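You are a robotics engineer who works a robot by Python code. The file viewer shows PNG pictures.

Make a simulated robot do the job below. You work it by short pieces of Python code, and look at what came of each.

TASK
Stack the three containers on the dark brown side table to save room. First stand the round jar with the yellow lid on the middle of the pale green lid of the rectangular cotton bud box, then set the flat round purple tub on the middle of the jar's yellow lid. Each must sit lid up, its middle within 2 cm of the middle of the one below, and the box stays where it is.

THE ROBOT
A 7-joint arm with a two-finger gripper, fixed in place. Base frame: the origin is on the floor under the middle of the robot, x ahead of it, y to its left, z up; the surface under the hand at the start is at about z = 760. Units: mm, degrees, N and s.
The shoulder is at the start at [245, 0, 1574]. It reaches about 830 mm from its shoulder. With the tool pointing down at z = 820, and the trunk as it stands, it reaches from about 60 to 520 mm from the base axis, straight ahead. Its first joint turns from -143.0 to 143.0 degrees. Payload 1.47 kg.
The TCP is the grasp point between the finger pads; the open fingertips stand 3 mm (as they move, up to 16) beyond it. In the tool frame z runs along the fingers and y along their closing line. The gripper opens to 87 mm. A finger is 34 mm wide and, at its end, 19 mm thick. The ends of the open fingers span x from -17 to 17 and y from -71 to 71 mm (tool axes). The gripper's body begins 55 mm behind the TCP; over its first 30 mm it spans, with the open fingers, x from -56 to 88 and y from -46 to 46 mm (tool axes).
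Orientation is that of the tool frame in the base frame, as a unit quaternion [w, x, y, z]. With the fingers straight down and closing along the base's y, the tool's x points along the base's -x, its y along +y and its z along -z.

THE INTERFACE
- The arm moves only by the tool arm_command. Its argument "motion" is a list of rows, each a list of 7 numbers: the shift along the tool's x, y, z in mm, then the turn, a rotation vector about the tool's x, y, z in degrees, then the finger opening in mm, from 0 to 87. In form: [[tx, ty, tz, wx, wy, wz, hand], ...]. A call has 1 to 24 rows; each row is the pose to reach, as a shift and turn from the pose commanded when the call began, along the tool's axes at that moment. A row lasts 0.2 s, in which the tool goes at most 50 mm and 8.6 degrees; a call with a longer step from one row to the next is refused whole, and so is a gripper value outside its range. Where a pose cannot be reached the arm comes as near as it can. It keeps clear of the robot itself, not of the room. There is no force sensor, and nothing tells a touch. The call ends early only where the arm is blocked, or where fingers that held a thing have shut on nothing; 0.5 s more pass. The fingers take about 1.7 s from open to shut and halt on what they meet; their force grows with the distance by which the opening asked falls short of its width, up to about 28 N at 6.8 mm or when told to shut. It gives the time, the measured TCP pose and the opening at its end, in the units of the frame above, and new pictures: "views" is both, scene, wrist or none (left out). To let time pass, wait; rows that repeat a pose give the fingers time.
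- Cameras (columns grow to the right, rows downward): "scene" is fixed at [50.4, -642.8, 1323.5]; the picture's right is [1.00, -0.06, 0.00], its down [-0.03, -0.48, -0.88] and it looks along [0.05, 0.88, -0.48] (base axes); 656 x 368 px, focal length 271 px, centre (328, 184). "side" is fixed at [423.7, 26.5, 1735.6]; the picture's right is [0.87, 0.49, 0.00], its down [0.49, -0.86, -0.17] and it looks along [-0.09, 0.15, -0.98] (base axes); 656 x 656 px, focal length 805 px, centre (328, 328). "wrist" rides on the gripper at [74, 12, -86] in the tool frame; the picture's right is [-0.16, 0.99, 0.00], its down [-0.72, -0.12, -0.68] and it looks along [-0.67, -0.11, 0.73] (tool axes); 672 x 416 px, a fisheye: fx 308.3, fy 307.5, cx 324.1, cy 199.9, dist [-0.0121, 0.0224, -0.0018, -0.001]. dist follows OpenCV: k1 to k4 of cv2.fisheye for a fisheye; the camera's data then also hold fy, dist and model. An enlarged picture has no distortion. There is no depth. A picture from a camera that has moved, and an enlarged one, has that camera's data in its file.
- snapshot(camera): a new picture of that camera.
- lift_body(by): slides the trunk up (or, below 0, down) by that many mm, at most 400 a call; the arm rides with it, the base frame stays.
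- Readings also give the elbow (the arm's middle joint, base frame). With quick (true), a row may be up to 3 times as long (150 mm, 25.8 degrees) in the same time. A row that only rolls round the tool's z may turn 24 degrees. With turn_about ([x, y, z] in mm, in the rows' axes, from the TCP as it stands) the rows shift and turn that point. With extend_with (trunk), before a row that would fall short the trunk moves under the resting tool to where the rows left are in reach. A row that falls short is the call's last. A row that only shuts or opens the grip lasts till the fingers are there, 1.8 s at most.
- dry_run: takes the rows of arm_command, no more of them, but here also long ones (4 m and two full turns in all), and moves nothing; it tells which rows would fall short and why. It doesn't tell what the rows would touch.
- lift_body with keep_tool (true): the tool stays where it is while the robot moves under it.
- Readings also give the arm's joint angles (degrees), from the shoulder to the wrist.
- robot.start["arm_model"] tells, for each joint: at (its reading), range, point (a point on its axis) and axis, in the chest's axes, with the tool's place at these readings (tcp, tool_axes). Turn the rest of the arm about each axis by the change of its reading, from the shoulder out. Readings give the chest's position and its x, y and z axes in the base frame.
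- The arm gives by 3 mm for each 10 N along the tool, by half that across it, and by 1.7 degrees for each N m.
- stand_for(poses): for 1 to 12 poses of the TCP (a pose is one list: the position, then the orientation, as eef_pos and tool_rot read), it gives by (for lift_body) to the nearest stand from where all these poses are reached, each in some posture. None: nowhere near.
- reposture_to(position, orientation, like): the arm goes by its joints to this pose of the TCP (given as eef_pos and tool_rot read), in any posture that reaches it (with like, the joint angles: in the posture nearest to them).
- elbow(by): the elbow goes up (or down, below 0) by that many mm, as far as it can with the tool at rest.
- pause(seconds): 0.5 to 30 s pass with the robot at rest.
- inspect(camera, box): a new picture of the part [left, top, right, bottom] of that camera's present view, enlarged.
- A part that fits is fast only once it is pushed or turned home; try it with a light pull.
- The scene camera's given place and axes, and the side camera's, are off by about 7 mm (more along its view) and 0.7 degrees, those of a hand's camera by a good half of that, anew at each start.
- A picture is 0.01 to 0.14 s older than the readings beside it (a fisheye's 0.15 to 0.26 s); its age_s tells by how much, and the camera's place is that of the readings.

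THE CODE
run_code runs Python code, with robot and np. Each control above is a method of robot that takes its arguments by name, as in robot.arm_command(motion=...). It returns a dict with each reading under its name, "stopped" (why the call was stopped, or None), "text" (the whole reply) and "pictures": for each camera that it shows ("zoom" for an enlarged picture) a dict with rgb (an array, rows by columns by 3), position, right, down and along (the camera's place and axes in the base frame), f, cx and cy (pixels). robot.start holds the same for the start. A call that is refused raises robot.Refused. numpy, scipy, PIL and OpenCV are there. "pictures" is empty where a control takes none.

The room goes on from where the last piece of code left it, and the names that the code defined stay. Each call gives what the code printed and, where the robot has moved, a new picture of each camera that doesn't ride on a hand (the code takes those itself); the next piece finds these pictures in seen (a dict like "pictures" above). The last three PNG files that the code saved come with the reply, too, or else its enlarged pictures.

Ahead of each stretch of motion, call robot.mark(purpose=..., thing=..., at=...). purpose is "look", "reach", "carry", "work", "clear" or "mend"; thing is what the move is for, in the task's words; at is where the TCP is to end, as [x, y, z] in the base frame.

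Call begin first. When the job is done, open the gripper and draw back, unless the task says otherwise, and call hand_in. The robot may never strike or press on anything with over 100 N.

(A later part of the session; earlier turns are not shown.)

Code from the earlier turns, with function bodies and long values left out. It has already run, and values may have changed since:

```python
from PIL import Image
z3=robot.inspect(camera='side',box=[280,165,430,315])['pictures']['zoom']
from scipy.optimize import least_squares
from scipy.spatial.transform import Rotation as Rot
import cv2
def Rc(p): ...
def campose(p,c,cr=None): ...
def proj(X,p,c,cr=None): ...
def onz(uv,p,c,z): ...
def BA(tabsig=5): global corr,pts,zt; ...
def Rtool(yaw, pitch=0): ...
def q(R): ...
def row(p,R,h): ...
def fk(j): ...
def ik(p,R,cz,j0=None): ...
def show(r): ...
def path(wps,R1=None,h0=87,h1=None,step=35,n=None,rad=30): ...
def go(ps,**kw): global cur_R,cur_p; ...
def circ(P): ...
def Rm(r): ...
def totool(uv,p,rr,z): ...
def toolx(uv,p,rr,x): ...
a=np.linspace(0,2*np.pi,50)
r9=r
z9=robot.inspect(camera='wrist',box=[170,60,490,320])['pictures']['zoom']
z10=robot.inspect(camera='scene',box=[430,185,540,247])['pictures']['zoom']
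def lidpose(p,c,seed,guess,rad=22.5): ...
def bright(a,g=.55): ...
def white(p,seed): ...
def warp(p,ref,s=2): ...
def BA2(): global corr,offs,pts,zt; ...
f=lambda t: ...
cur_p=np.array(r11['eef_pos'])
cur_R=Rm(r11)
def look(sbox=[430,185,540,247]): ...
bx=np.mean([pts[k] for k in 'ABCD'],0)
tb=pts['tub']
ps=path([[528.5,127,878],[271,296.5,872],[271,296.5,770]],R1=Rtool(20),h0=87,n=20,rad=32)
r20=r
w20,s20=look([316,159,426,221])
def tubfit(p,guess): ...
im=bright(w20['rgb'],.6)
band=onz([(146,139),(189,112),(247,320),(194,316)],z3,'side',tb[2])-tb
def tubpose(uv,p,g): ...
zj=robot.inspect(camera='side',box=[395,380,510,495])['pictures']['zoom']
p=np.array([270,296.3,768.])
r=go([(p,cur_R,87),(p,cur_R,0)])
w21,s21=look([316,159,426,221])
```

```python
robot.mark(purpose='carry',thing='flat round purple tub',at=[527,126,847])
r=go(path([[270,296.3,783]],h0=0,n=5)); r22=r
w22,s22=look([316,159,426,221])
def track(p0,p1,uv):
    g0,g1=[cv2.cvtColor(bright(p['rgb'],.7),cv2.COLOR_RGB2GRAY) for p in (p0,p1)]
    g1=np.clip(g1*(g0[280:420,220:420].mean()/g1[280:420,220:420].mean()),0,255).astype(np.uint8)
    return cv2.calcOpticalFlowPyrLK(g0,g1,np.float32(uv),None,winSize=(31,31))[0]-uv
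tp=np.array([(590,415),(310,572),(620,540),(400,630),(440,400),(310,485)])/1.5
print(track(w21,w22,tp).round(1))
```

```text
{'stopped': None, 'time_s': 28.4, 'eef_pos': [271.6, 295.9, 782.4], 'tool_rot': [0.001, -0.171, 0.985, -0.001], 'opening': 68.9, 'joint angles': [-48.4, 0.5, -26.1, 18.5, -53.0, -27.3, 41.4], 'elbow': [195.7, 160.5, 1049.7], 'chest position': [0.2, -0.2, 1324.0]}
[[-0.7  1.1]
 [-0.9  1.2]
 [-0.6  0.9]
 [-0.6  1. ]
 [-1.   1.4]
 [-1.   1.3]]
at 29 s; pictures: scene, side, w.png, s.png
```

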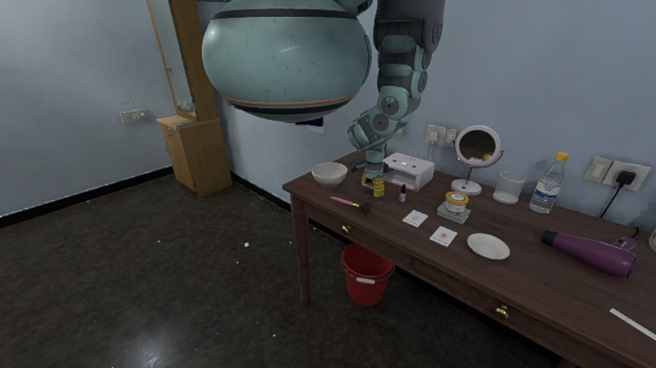

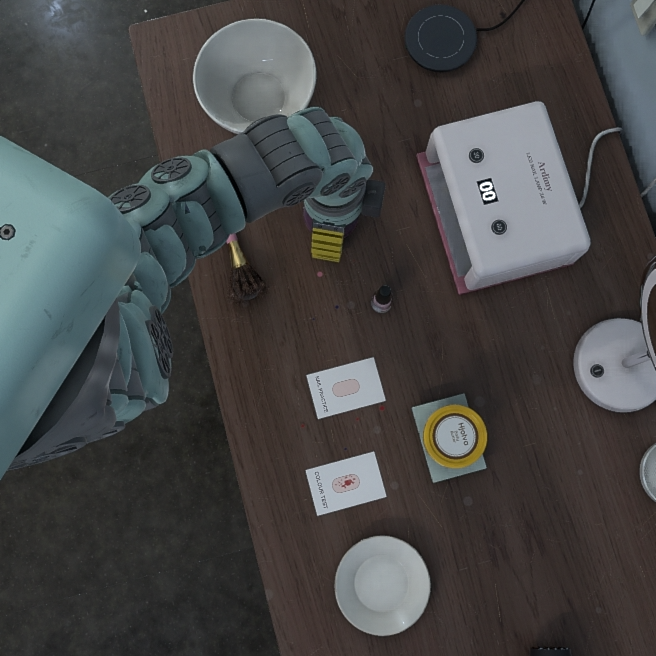

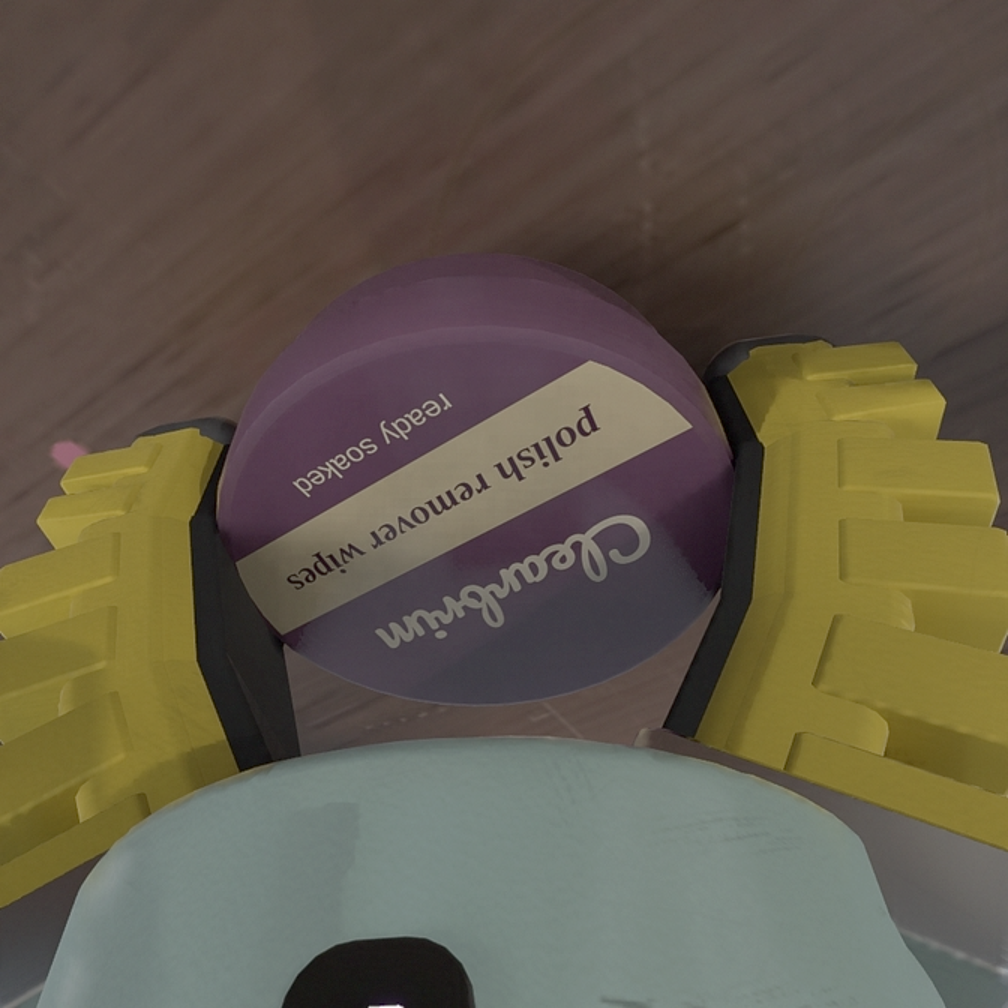

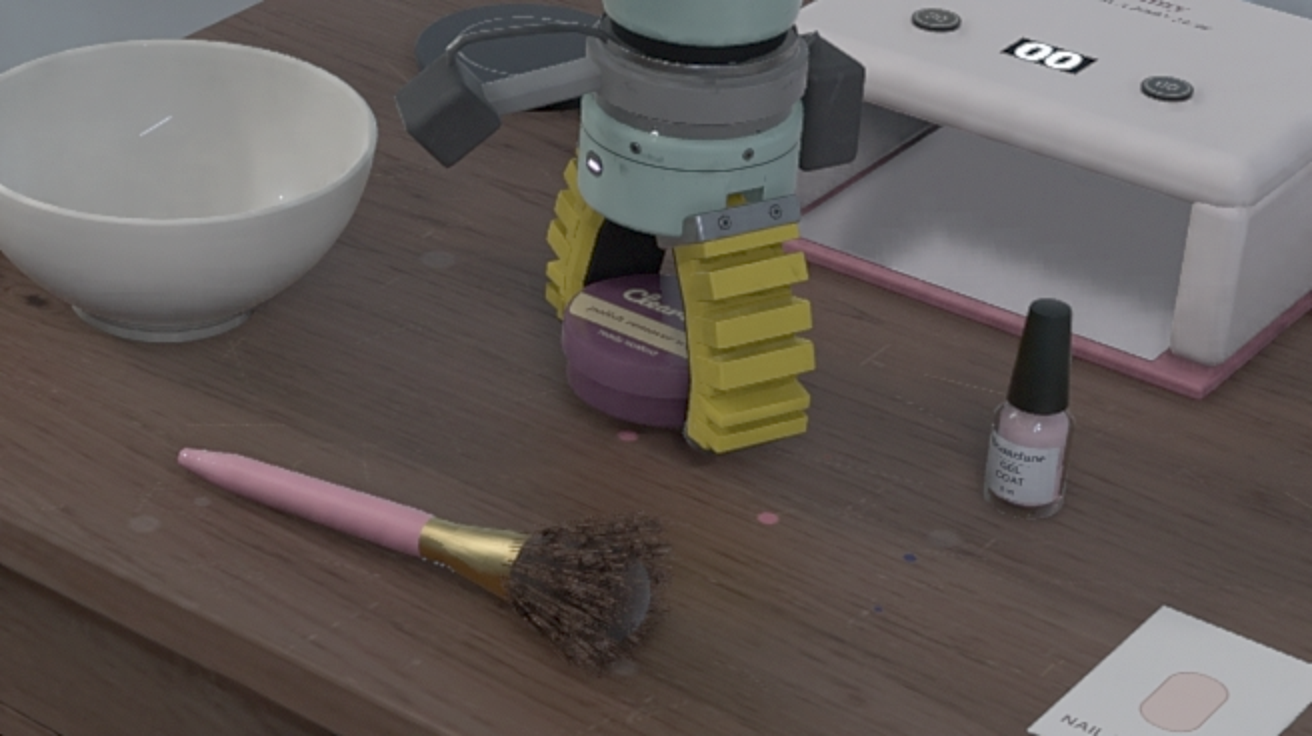

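```python
x,e=tubpose(np.array([(589,361),(692,427),(280,634),(235,562)])/1.5,w22,[270,296,793]); off=x[:3]-np.array(r22['eef_pos']); print(x,e,off)
tgt=np.array([526.8-off[0]-1.2,126.3-off[1]-.3,833.6+24.1-off[2]+.3]); print(tgt)
assert np.linalg.norm(tgt-[527,126,847])<6
robot.mark(purpose='carry',thing='flat round purple tub',at=[float(round(v,1)) for v in tgt])
r=go(path([[270,296.3,876],[tgt[0],tgt[1],878],tgt],h0=0,n=24,rad=30)); r23=r
w23,s23=look([400,165,510,227])
print(track(w22,w23,tp).round(1))
im=cv2.resize(bright(s23['rgb'],.6),None,fx=3,fy=3,interpolation=cv2.INTER_CUBIC)
for rad,z in ((33.6,857.2),(31,833.6)):
    for uv in proj(np.c_[526.8+rad*np.cos(a),126.3+rad*np.sin(a),z+0*a],s23,'scene')*3: cv2.circle(im,tuple(int(v) for v in uv),1,(0,255,0),-1)
Image.fromarray(im[200:,500:1500]).save('s.png')
```

```text
[269.8 294.7 796.2   1.    1.1   1.1] [ 1.2 -1.2 -1.4  1.1  1.7 -0.3 -1.5  0.4  0.6  0.5] [-1.8 -1.2 13.8]
[527.4 127.2 844.2]
{'stopped': None, 'time_s': 33.5, 'eef_pos': [528.8, 127.4, 848.3], 'tool_rot': [0.0, -0.172, 0.985, 0.001], 'opening': 68.9, 'joint angles': [0.0, 2.2, -27.5, 23.4, -55.3, -32.9, -22.6], 'elbow': [364.3, 137.0, 1078.0], 'chest position': [-0.0, 0.5, 1325.0]}
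[[0.2 0.4]
 [0.1 0.2]
 [0.1 0.4]
 [0.1 0.3]
 [0.1 0.4]
 [0.1 0.3]]
at 34 s; pictures: scene, side, w.png, s.png
```

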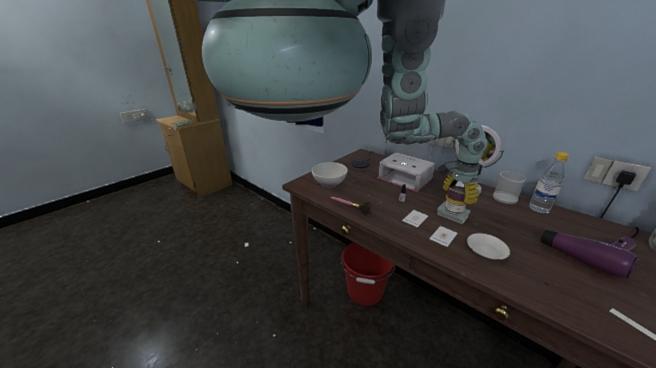

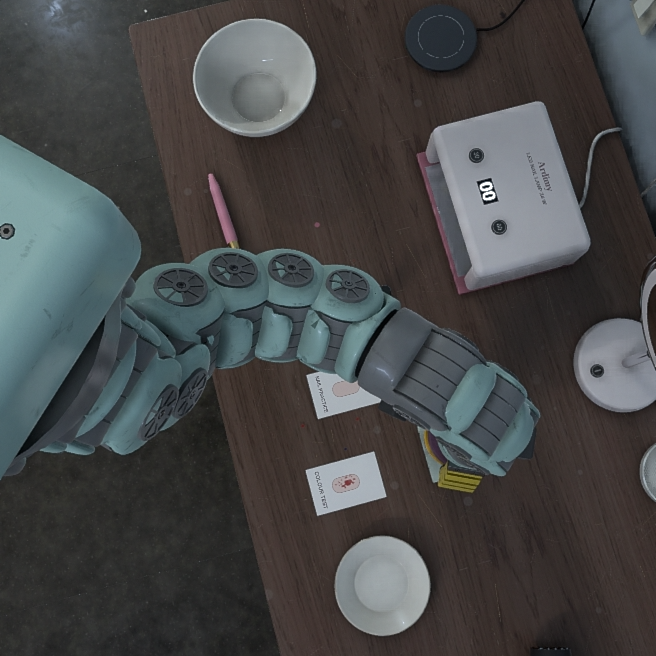

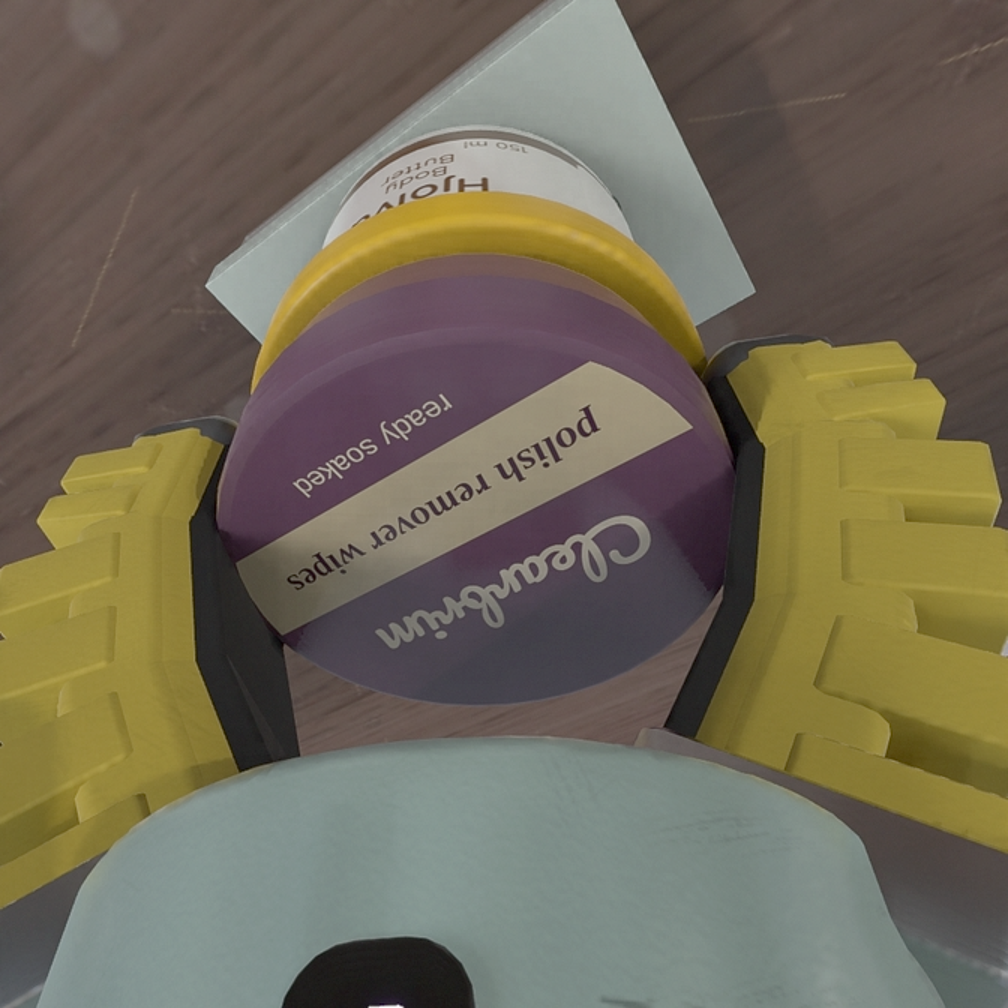

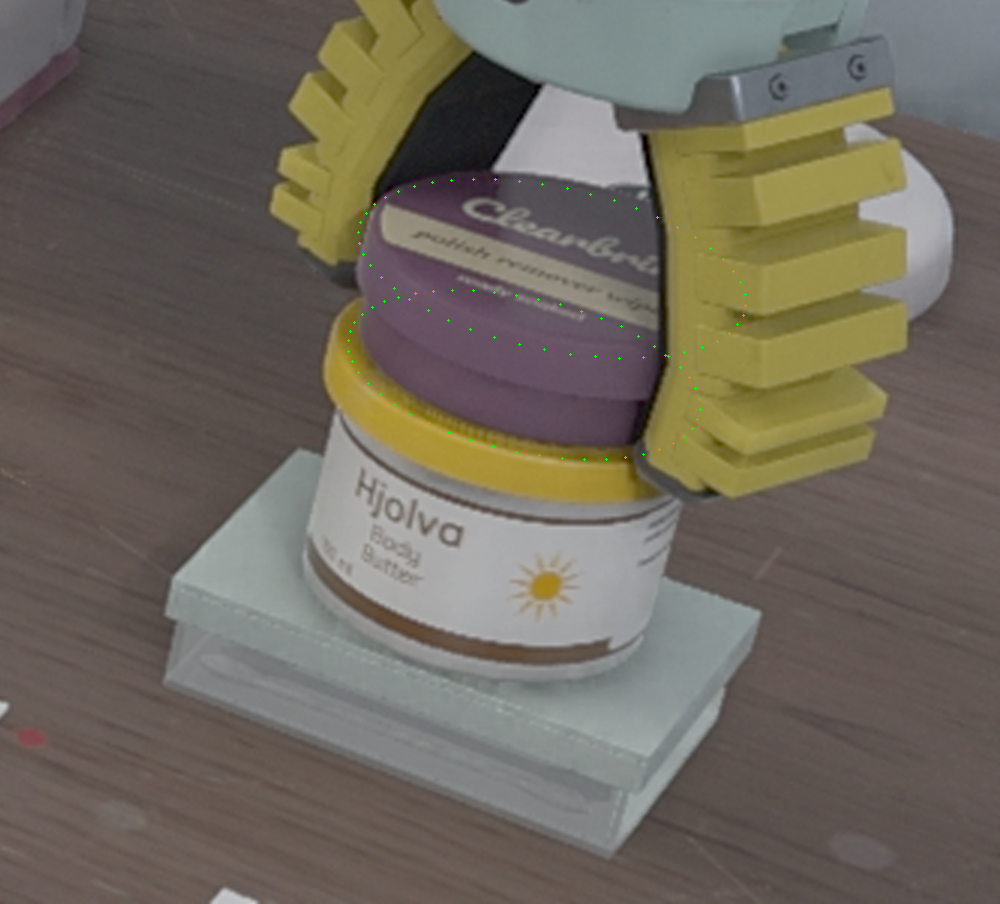

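```python
robot.mark(purpose='clear',thing='flat round purple tub',at=[470,40,925])
p=tgt+[0,0,2.8]
r=go([(p,cur_R,0),(p,cur_R,87)]); r24=r
w24,s24=look([400,165,510,227])
print(robot.dry_run(motion=[row([527,127,905],cur_R,87),row([480,20,925],cur_R,87)])['text'])
```

```text
{'stopped': None, 'time_s': 34.6, 'eef_pos': [526.9, 127.2, 847.0], 'tool_rot': [-0.001, -0.172, 0.985, 0.002], 'opening': 87.3, 'joint angles': [0.1, 2.1, -27.5, 23.4, -55.1, -32.8, -22.6], 'elbow': [366.1, 135.7, 1075.7], 'chest position': [-0.4, 0.4, 1324.7]}
every row is in reach
at 35 s; pictures: scene, side, w.png, s.png
```

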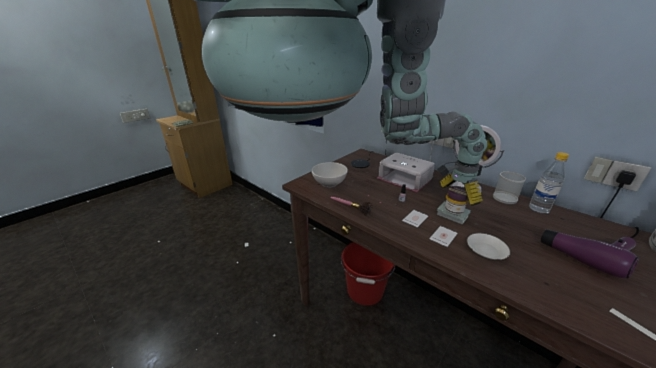

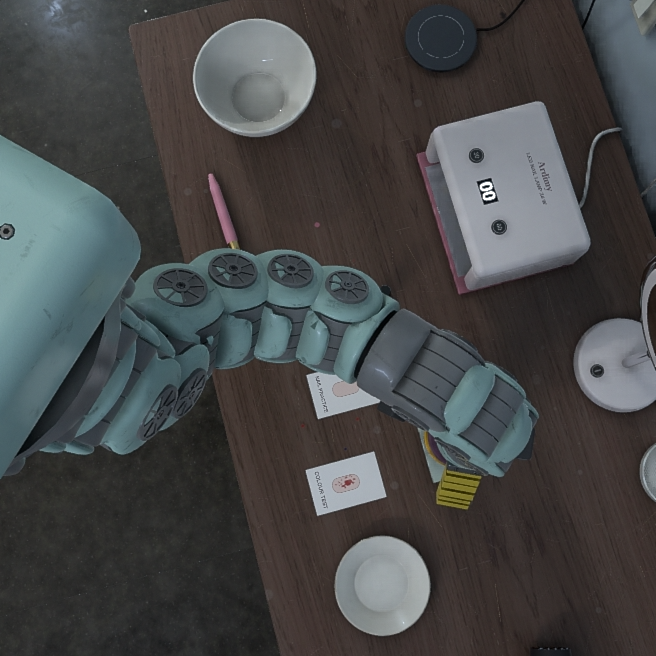

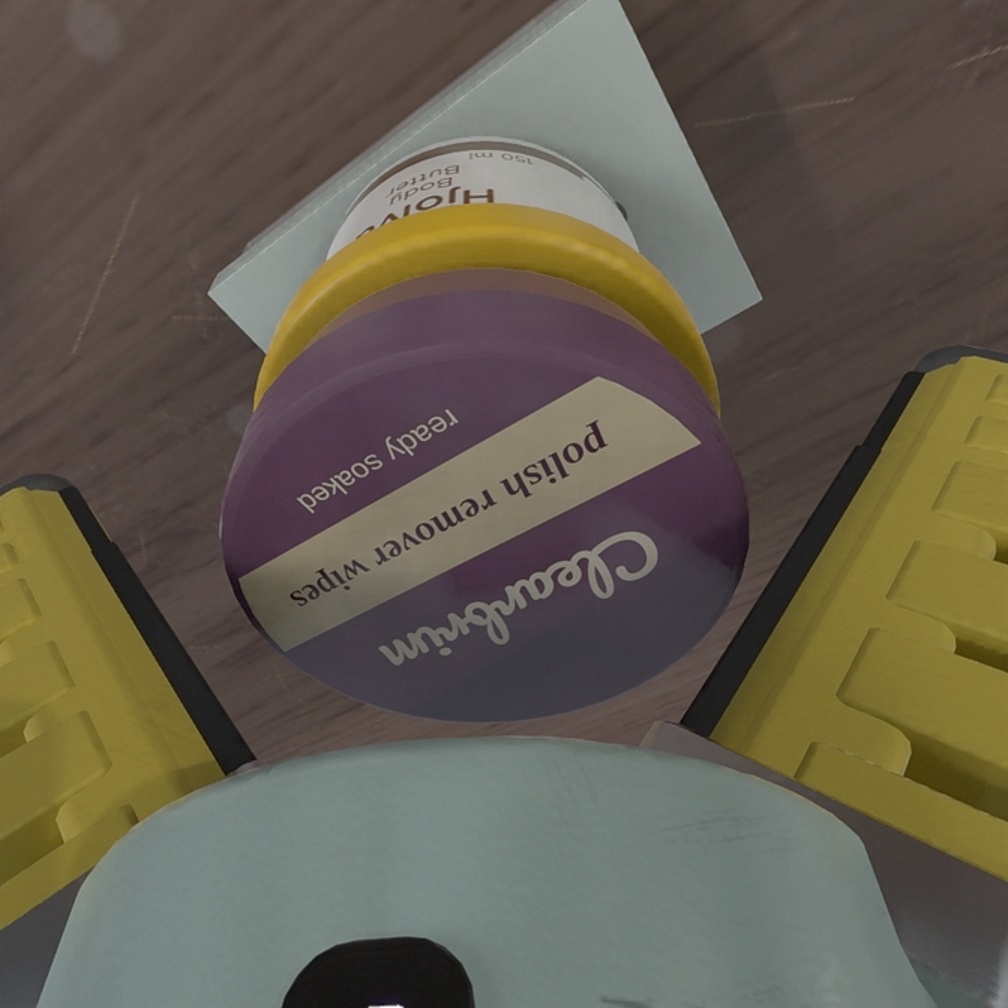

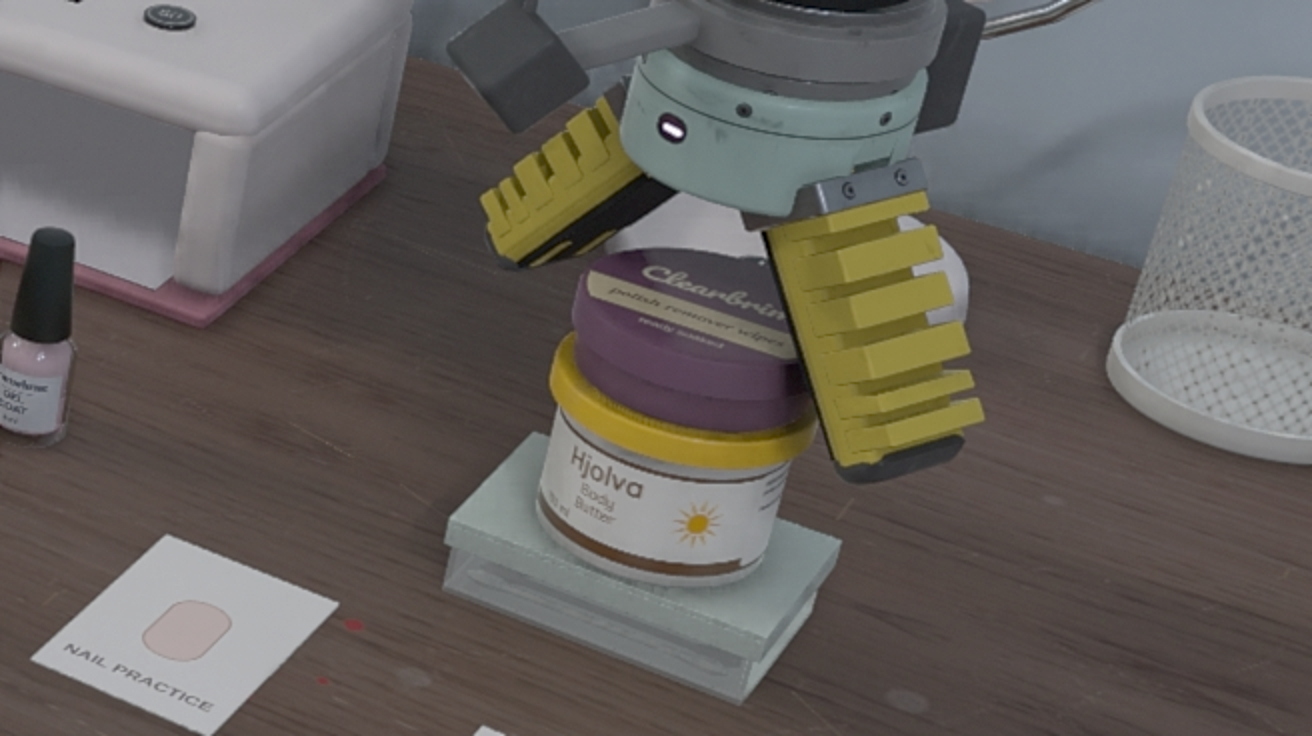

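```python
robot.mark(purpose='clear',thing='flat round purple tub',at=[480,20,920])
r=go(path([[cur_p[0],cur_p[1],908],[480,20,920]],h0=87,n=10,rad=28))
zf=robot.inspect(camera='side',box=[395,380,510,495])['pictures']['zoom']
im=bright(zf['rgb'],.7)
for uv in list(proj(np.c_[bx[0]+33.6*np.cos(a),bx[1]+33.6*np.sin(a),858+0*a],zf,'side'))+[proj(pts[k],zf,'side') for k in 'ABCD']: cv2.circle(im,tuple(int(v) for v in uv),2,(255,0,0),-1)
Image.fromarray(im).save('a.png'); print('px per mm',zf['f']/880)
sf=robot.inspect(camera='scene',box=[400,172,510,234])['pictures']['zoom']; Image.fromarray(bright(sf['rgb'],.7)).resize((1312,736)).save('s.png')
```

```text
{'stopped': None, 'time_s': 37.1, 'eef_pos': [481.4, 18.8, 922.3], 'tool_rot': [0.002, -0.171, 0.985, 0.0], 'opening': 87.3, 'joint angles': [-9.3, 1.5, -30.9, 35.3, -74.9, -38.2, -59.3], 'elbow': [355.1, 122.3, 1112.2], 'chest position': [-0.4, 0.4, 1324.8]}
px per mm 5.221022727272727
at 37 s; pictures: scene, side, a.png, s.png
```

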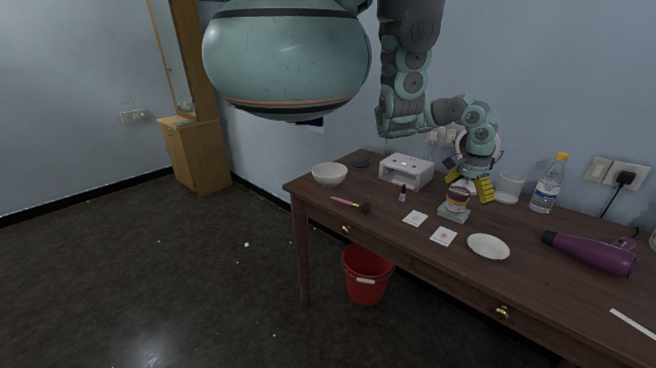

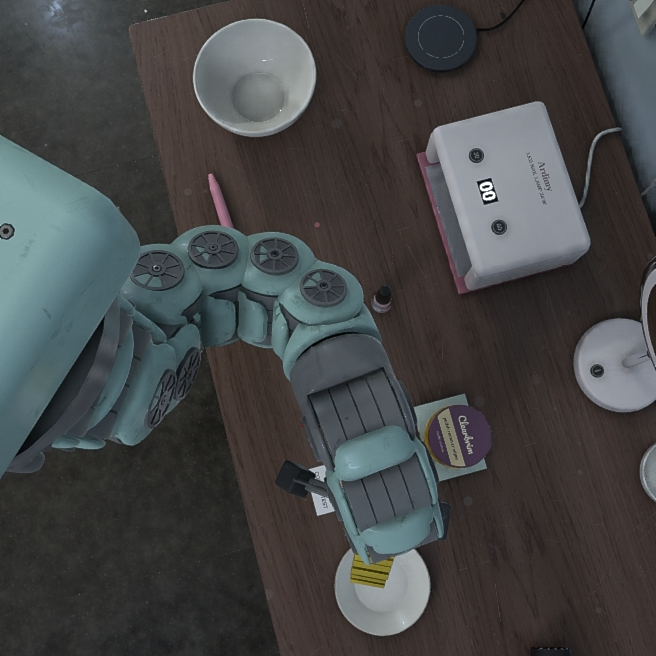

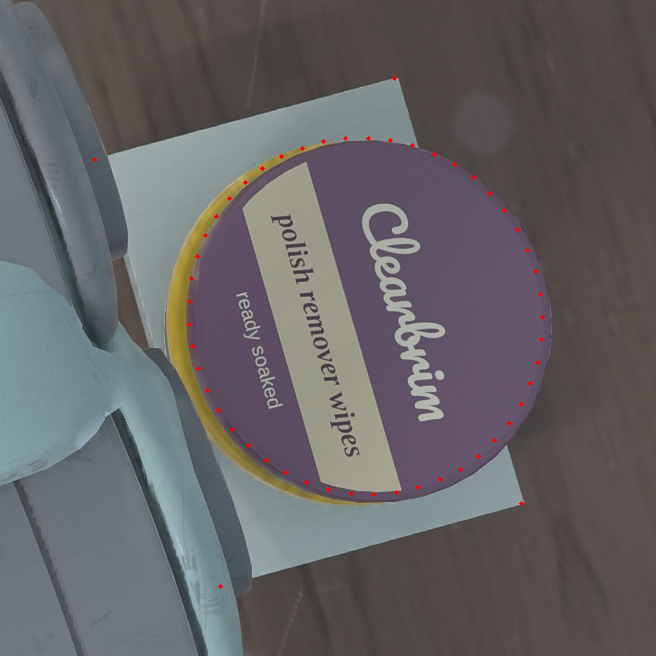

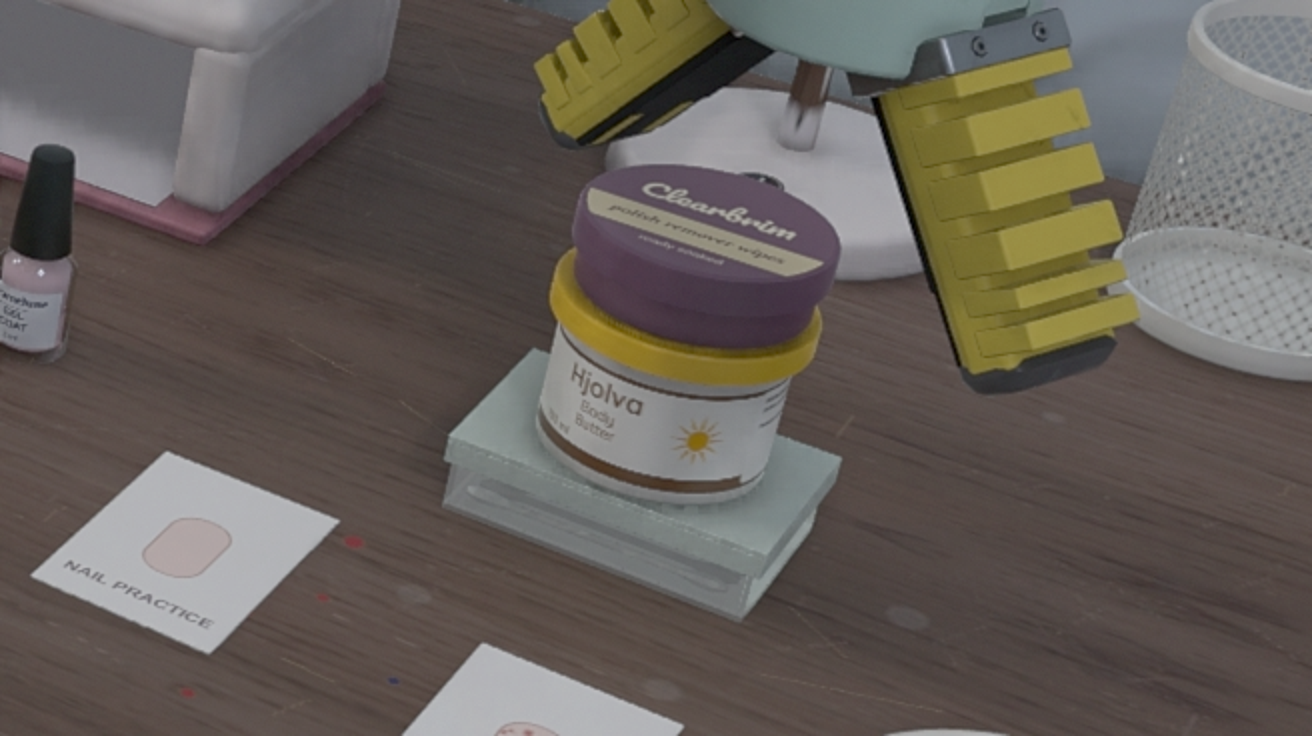

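Request:
hand_in()

```text
Handed in.
```

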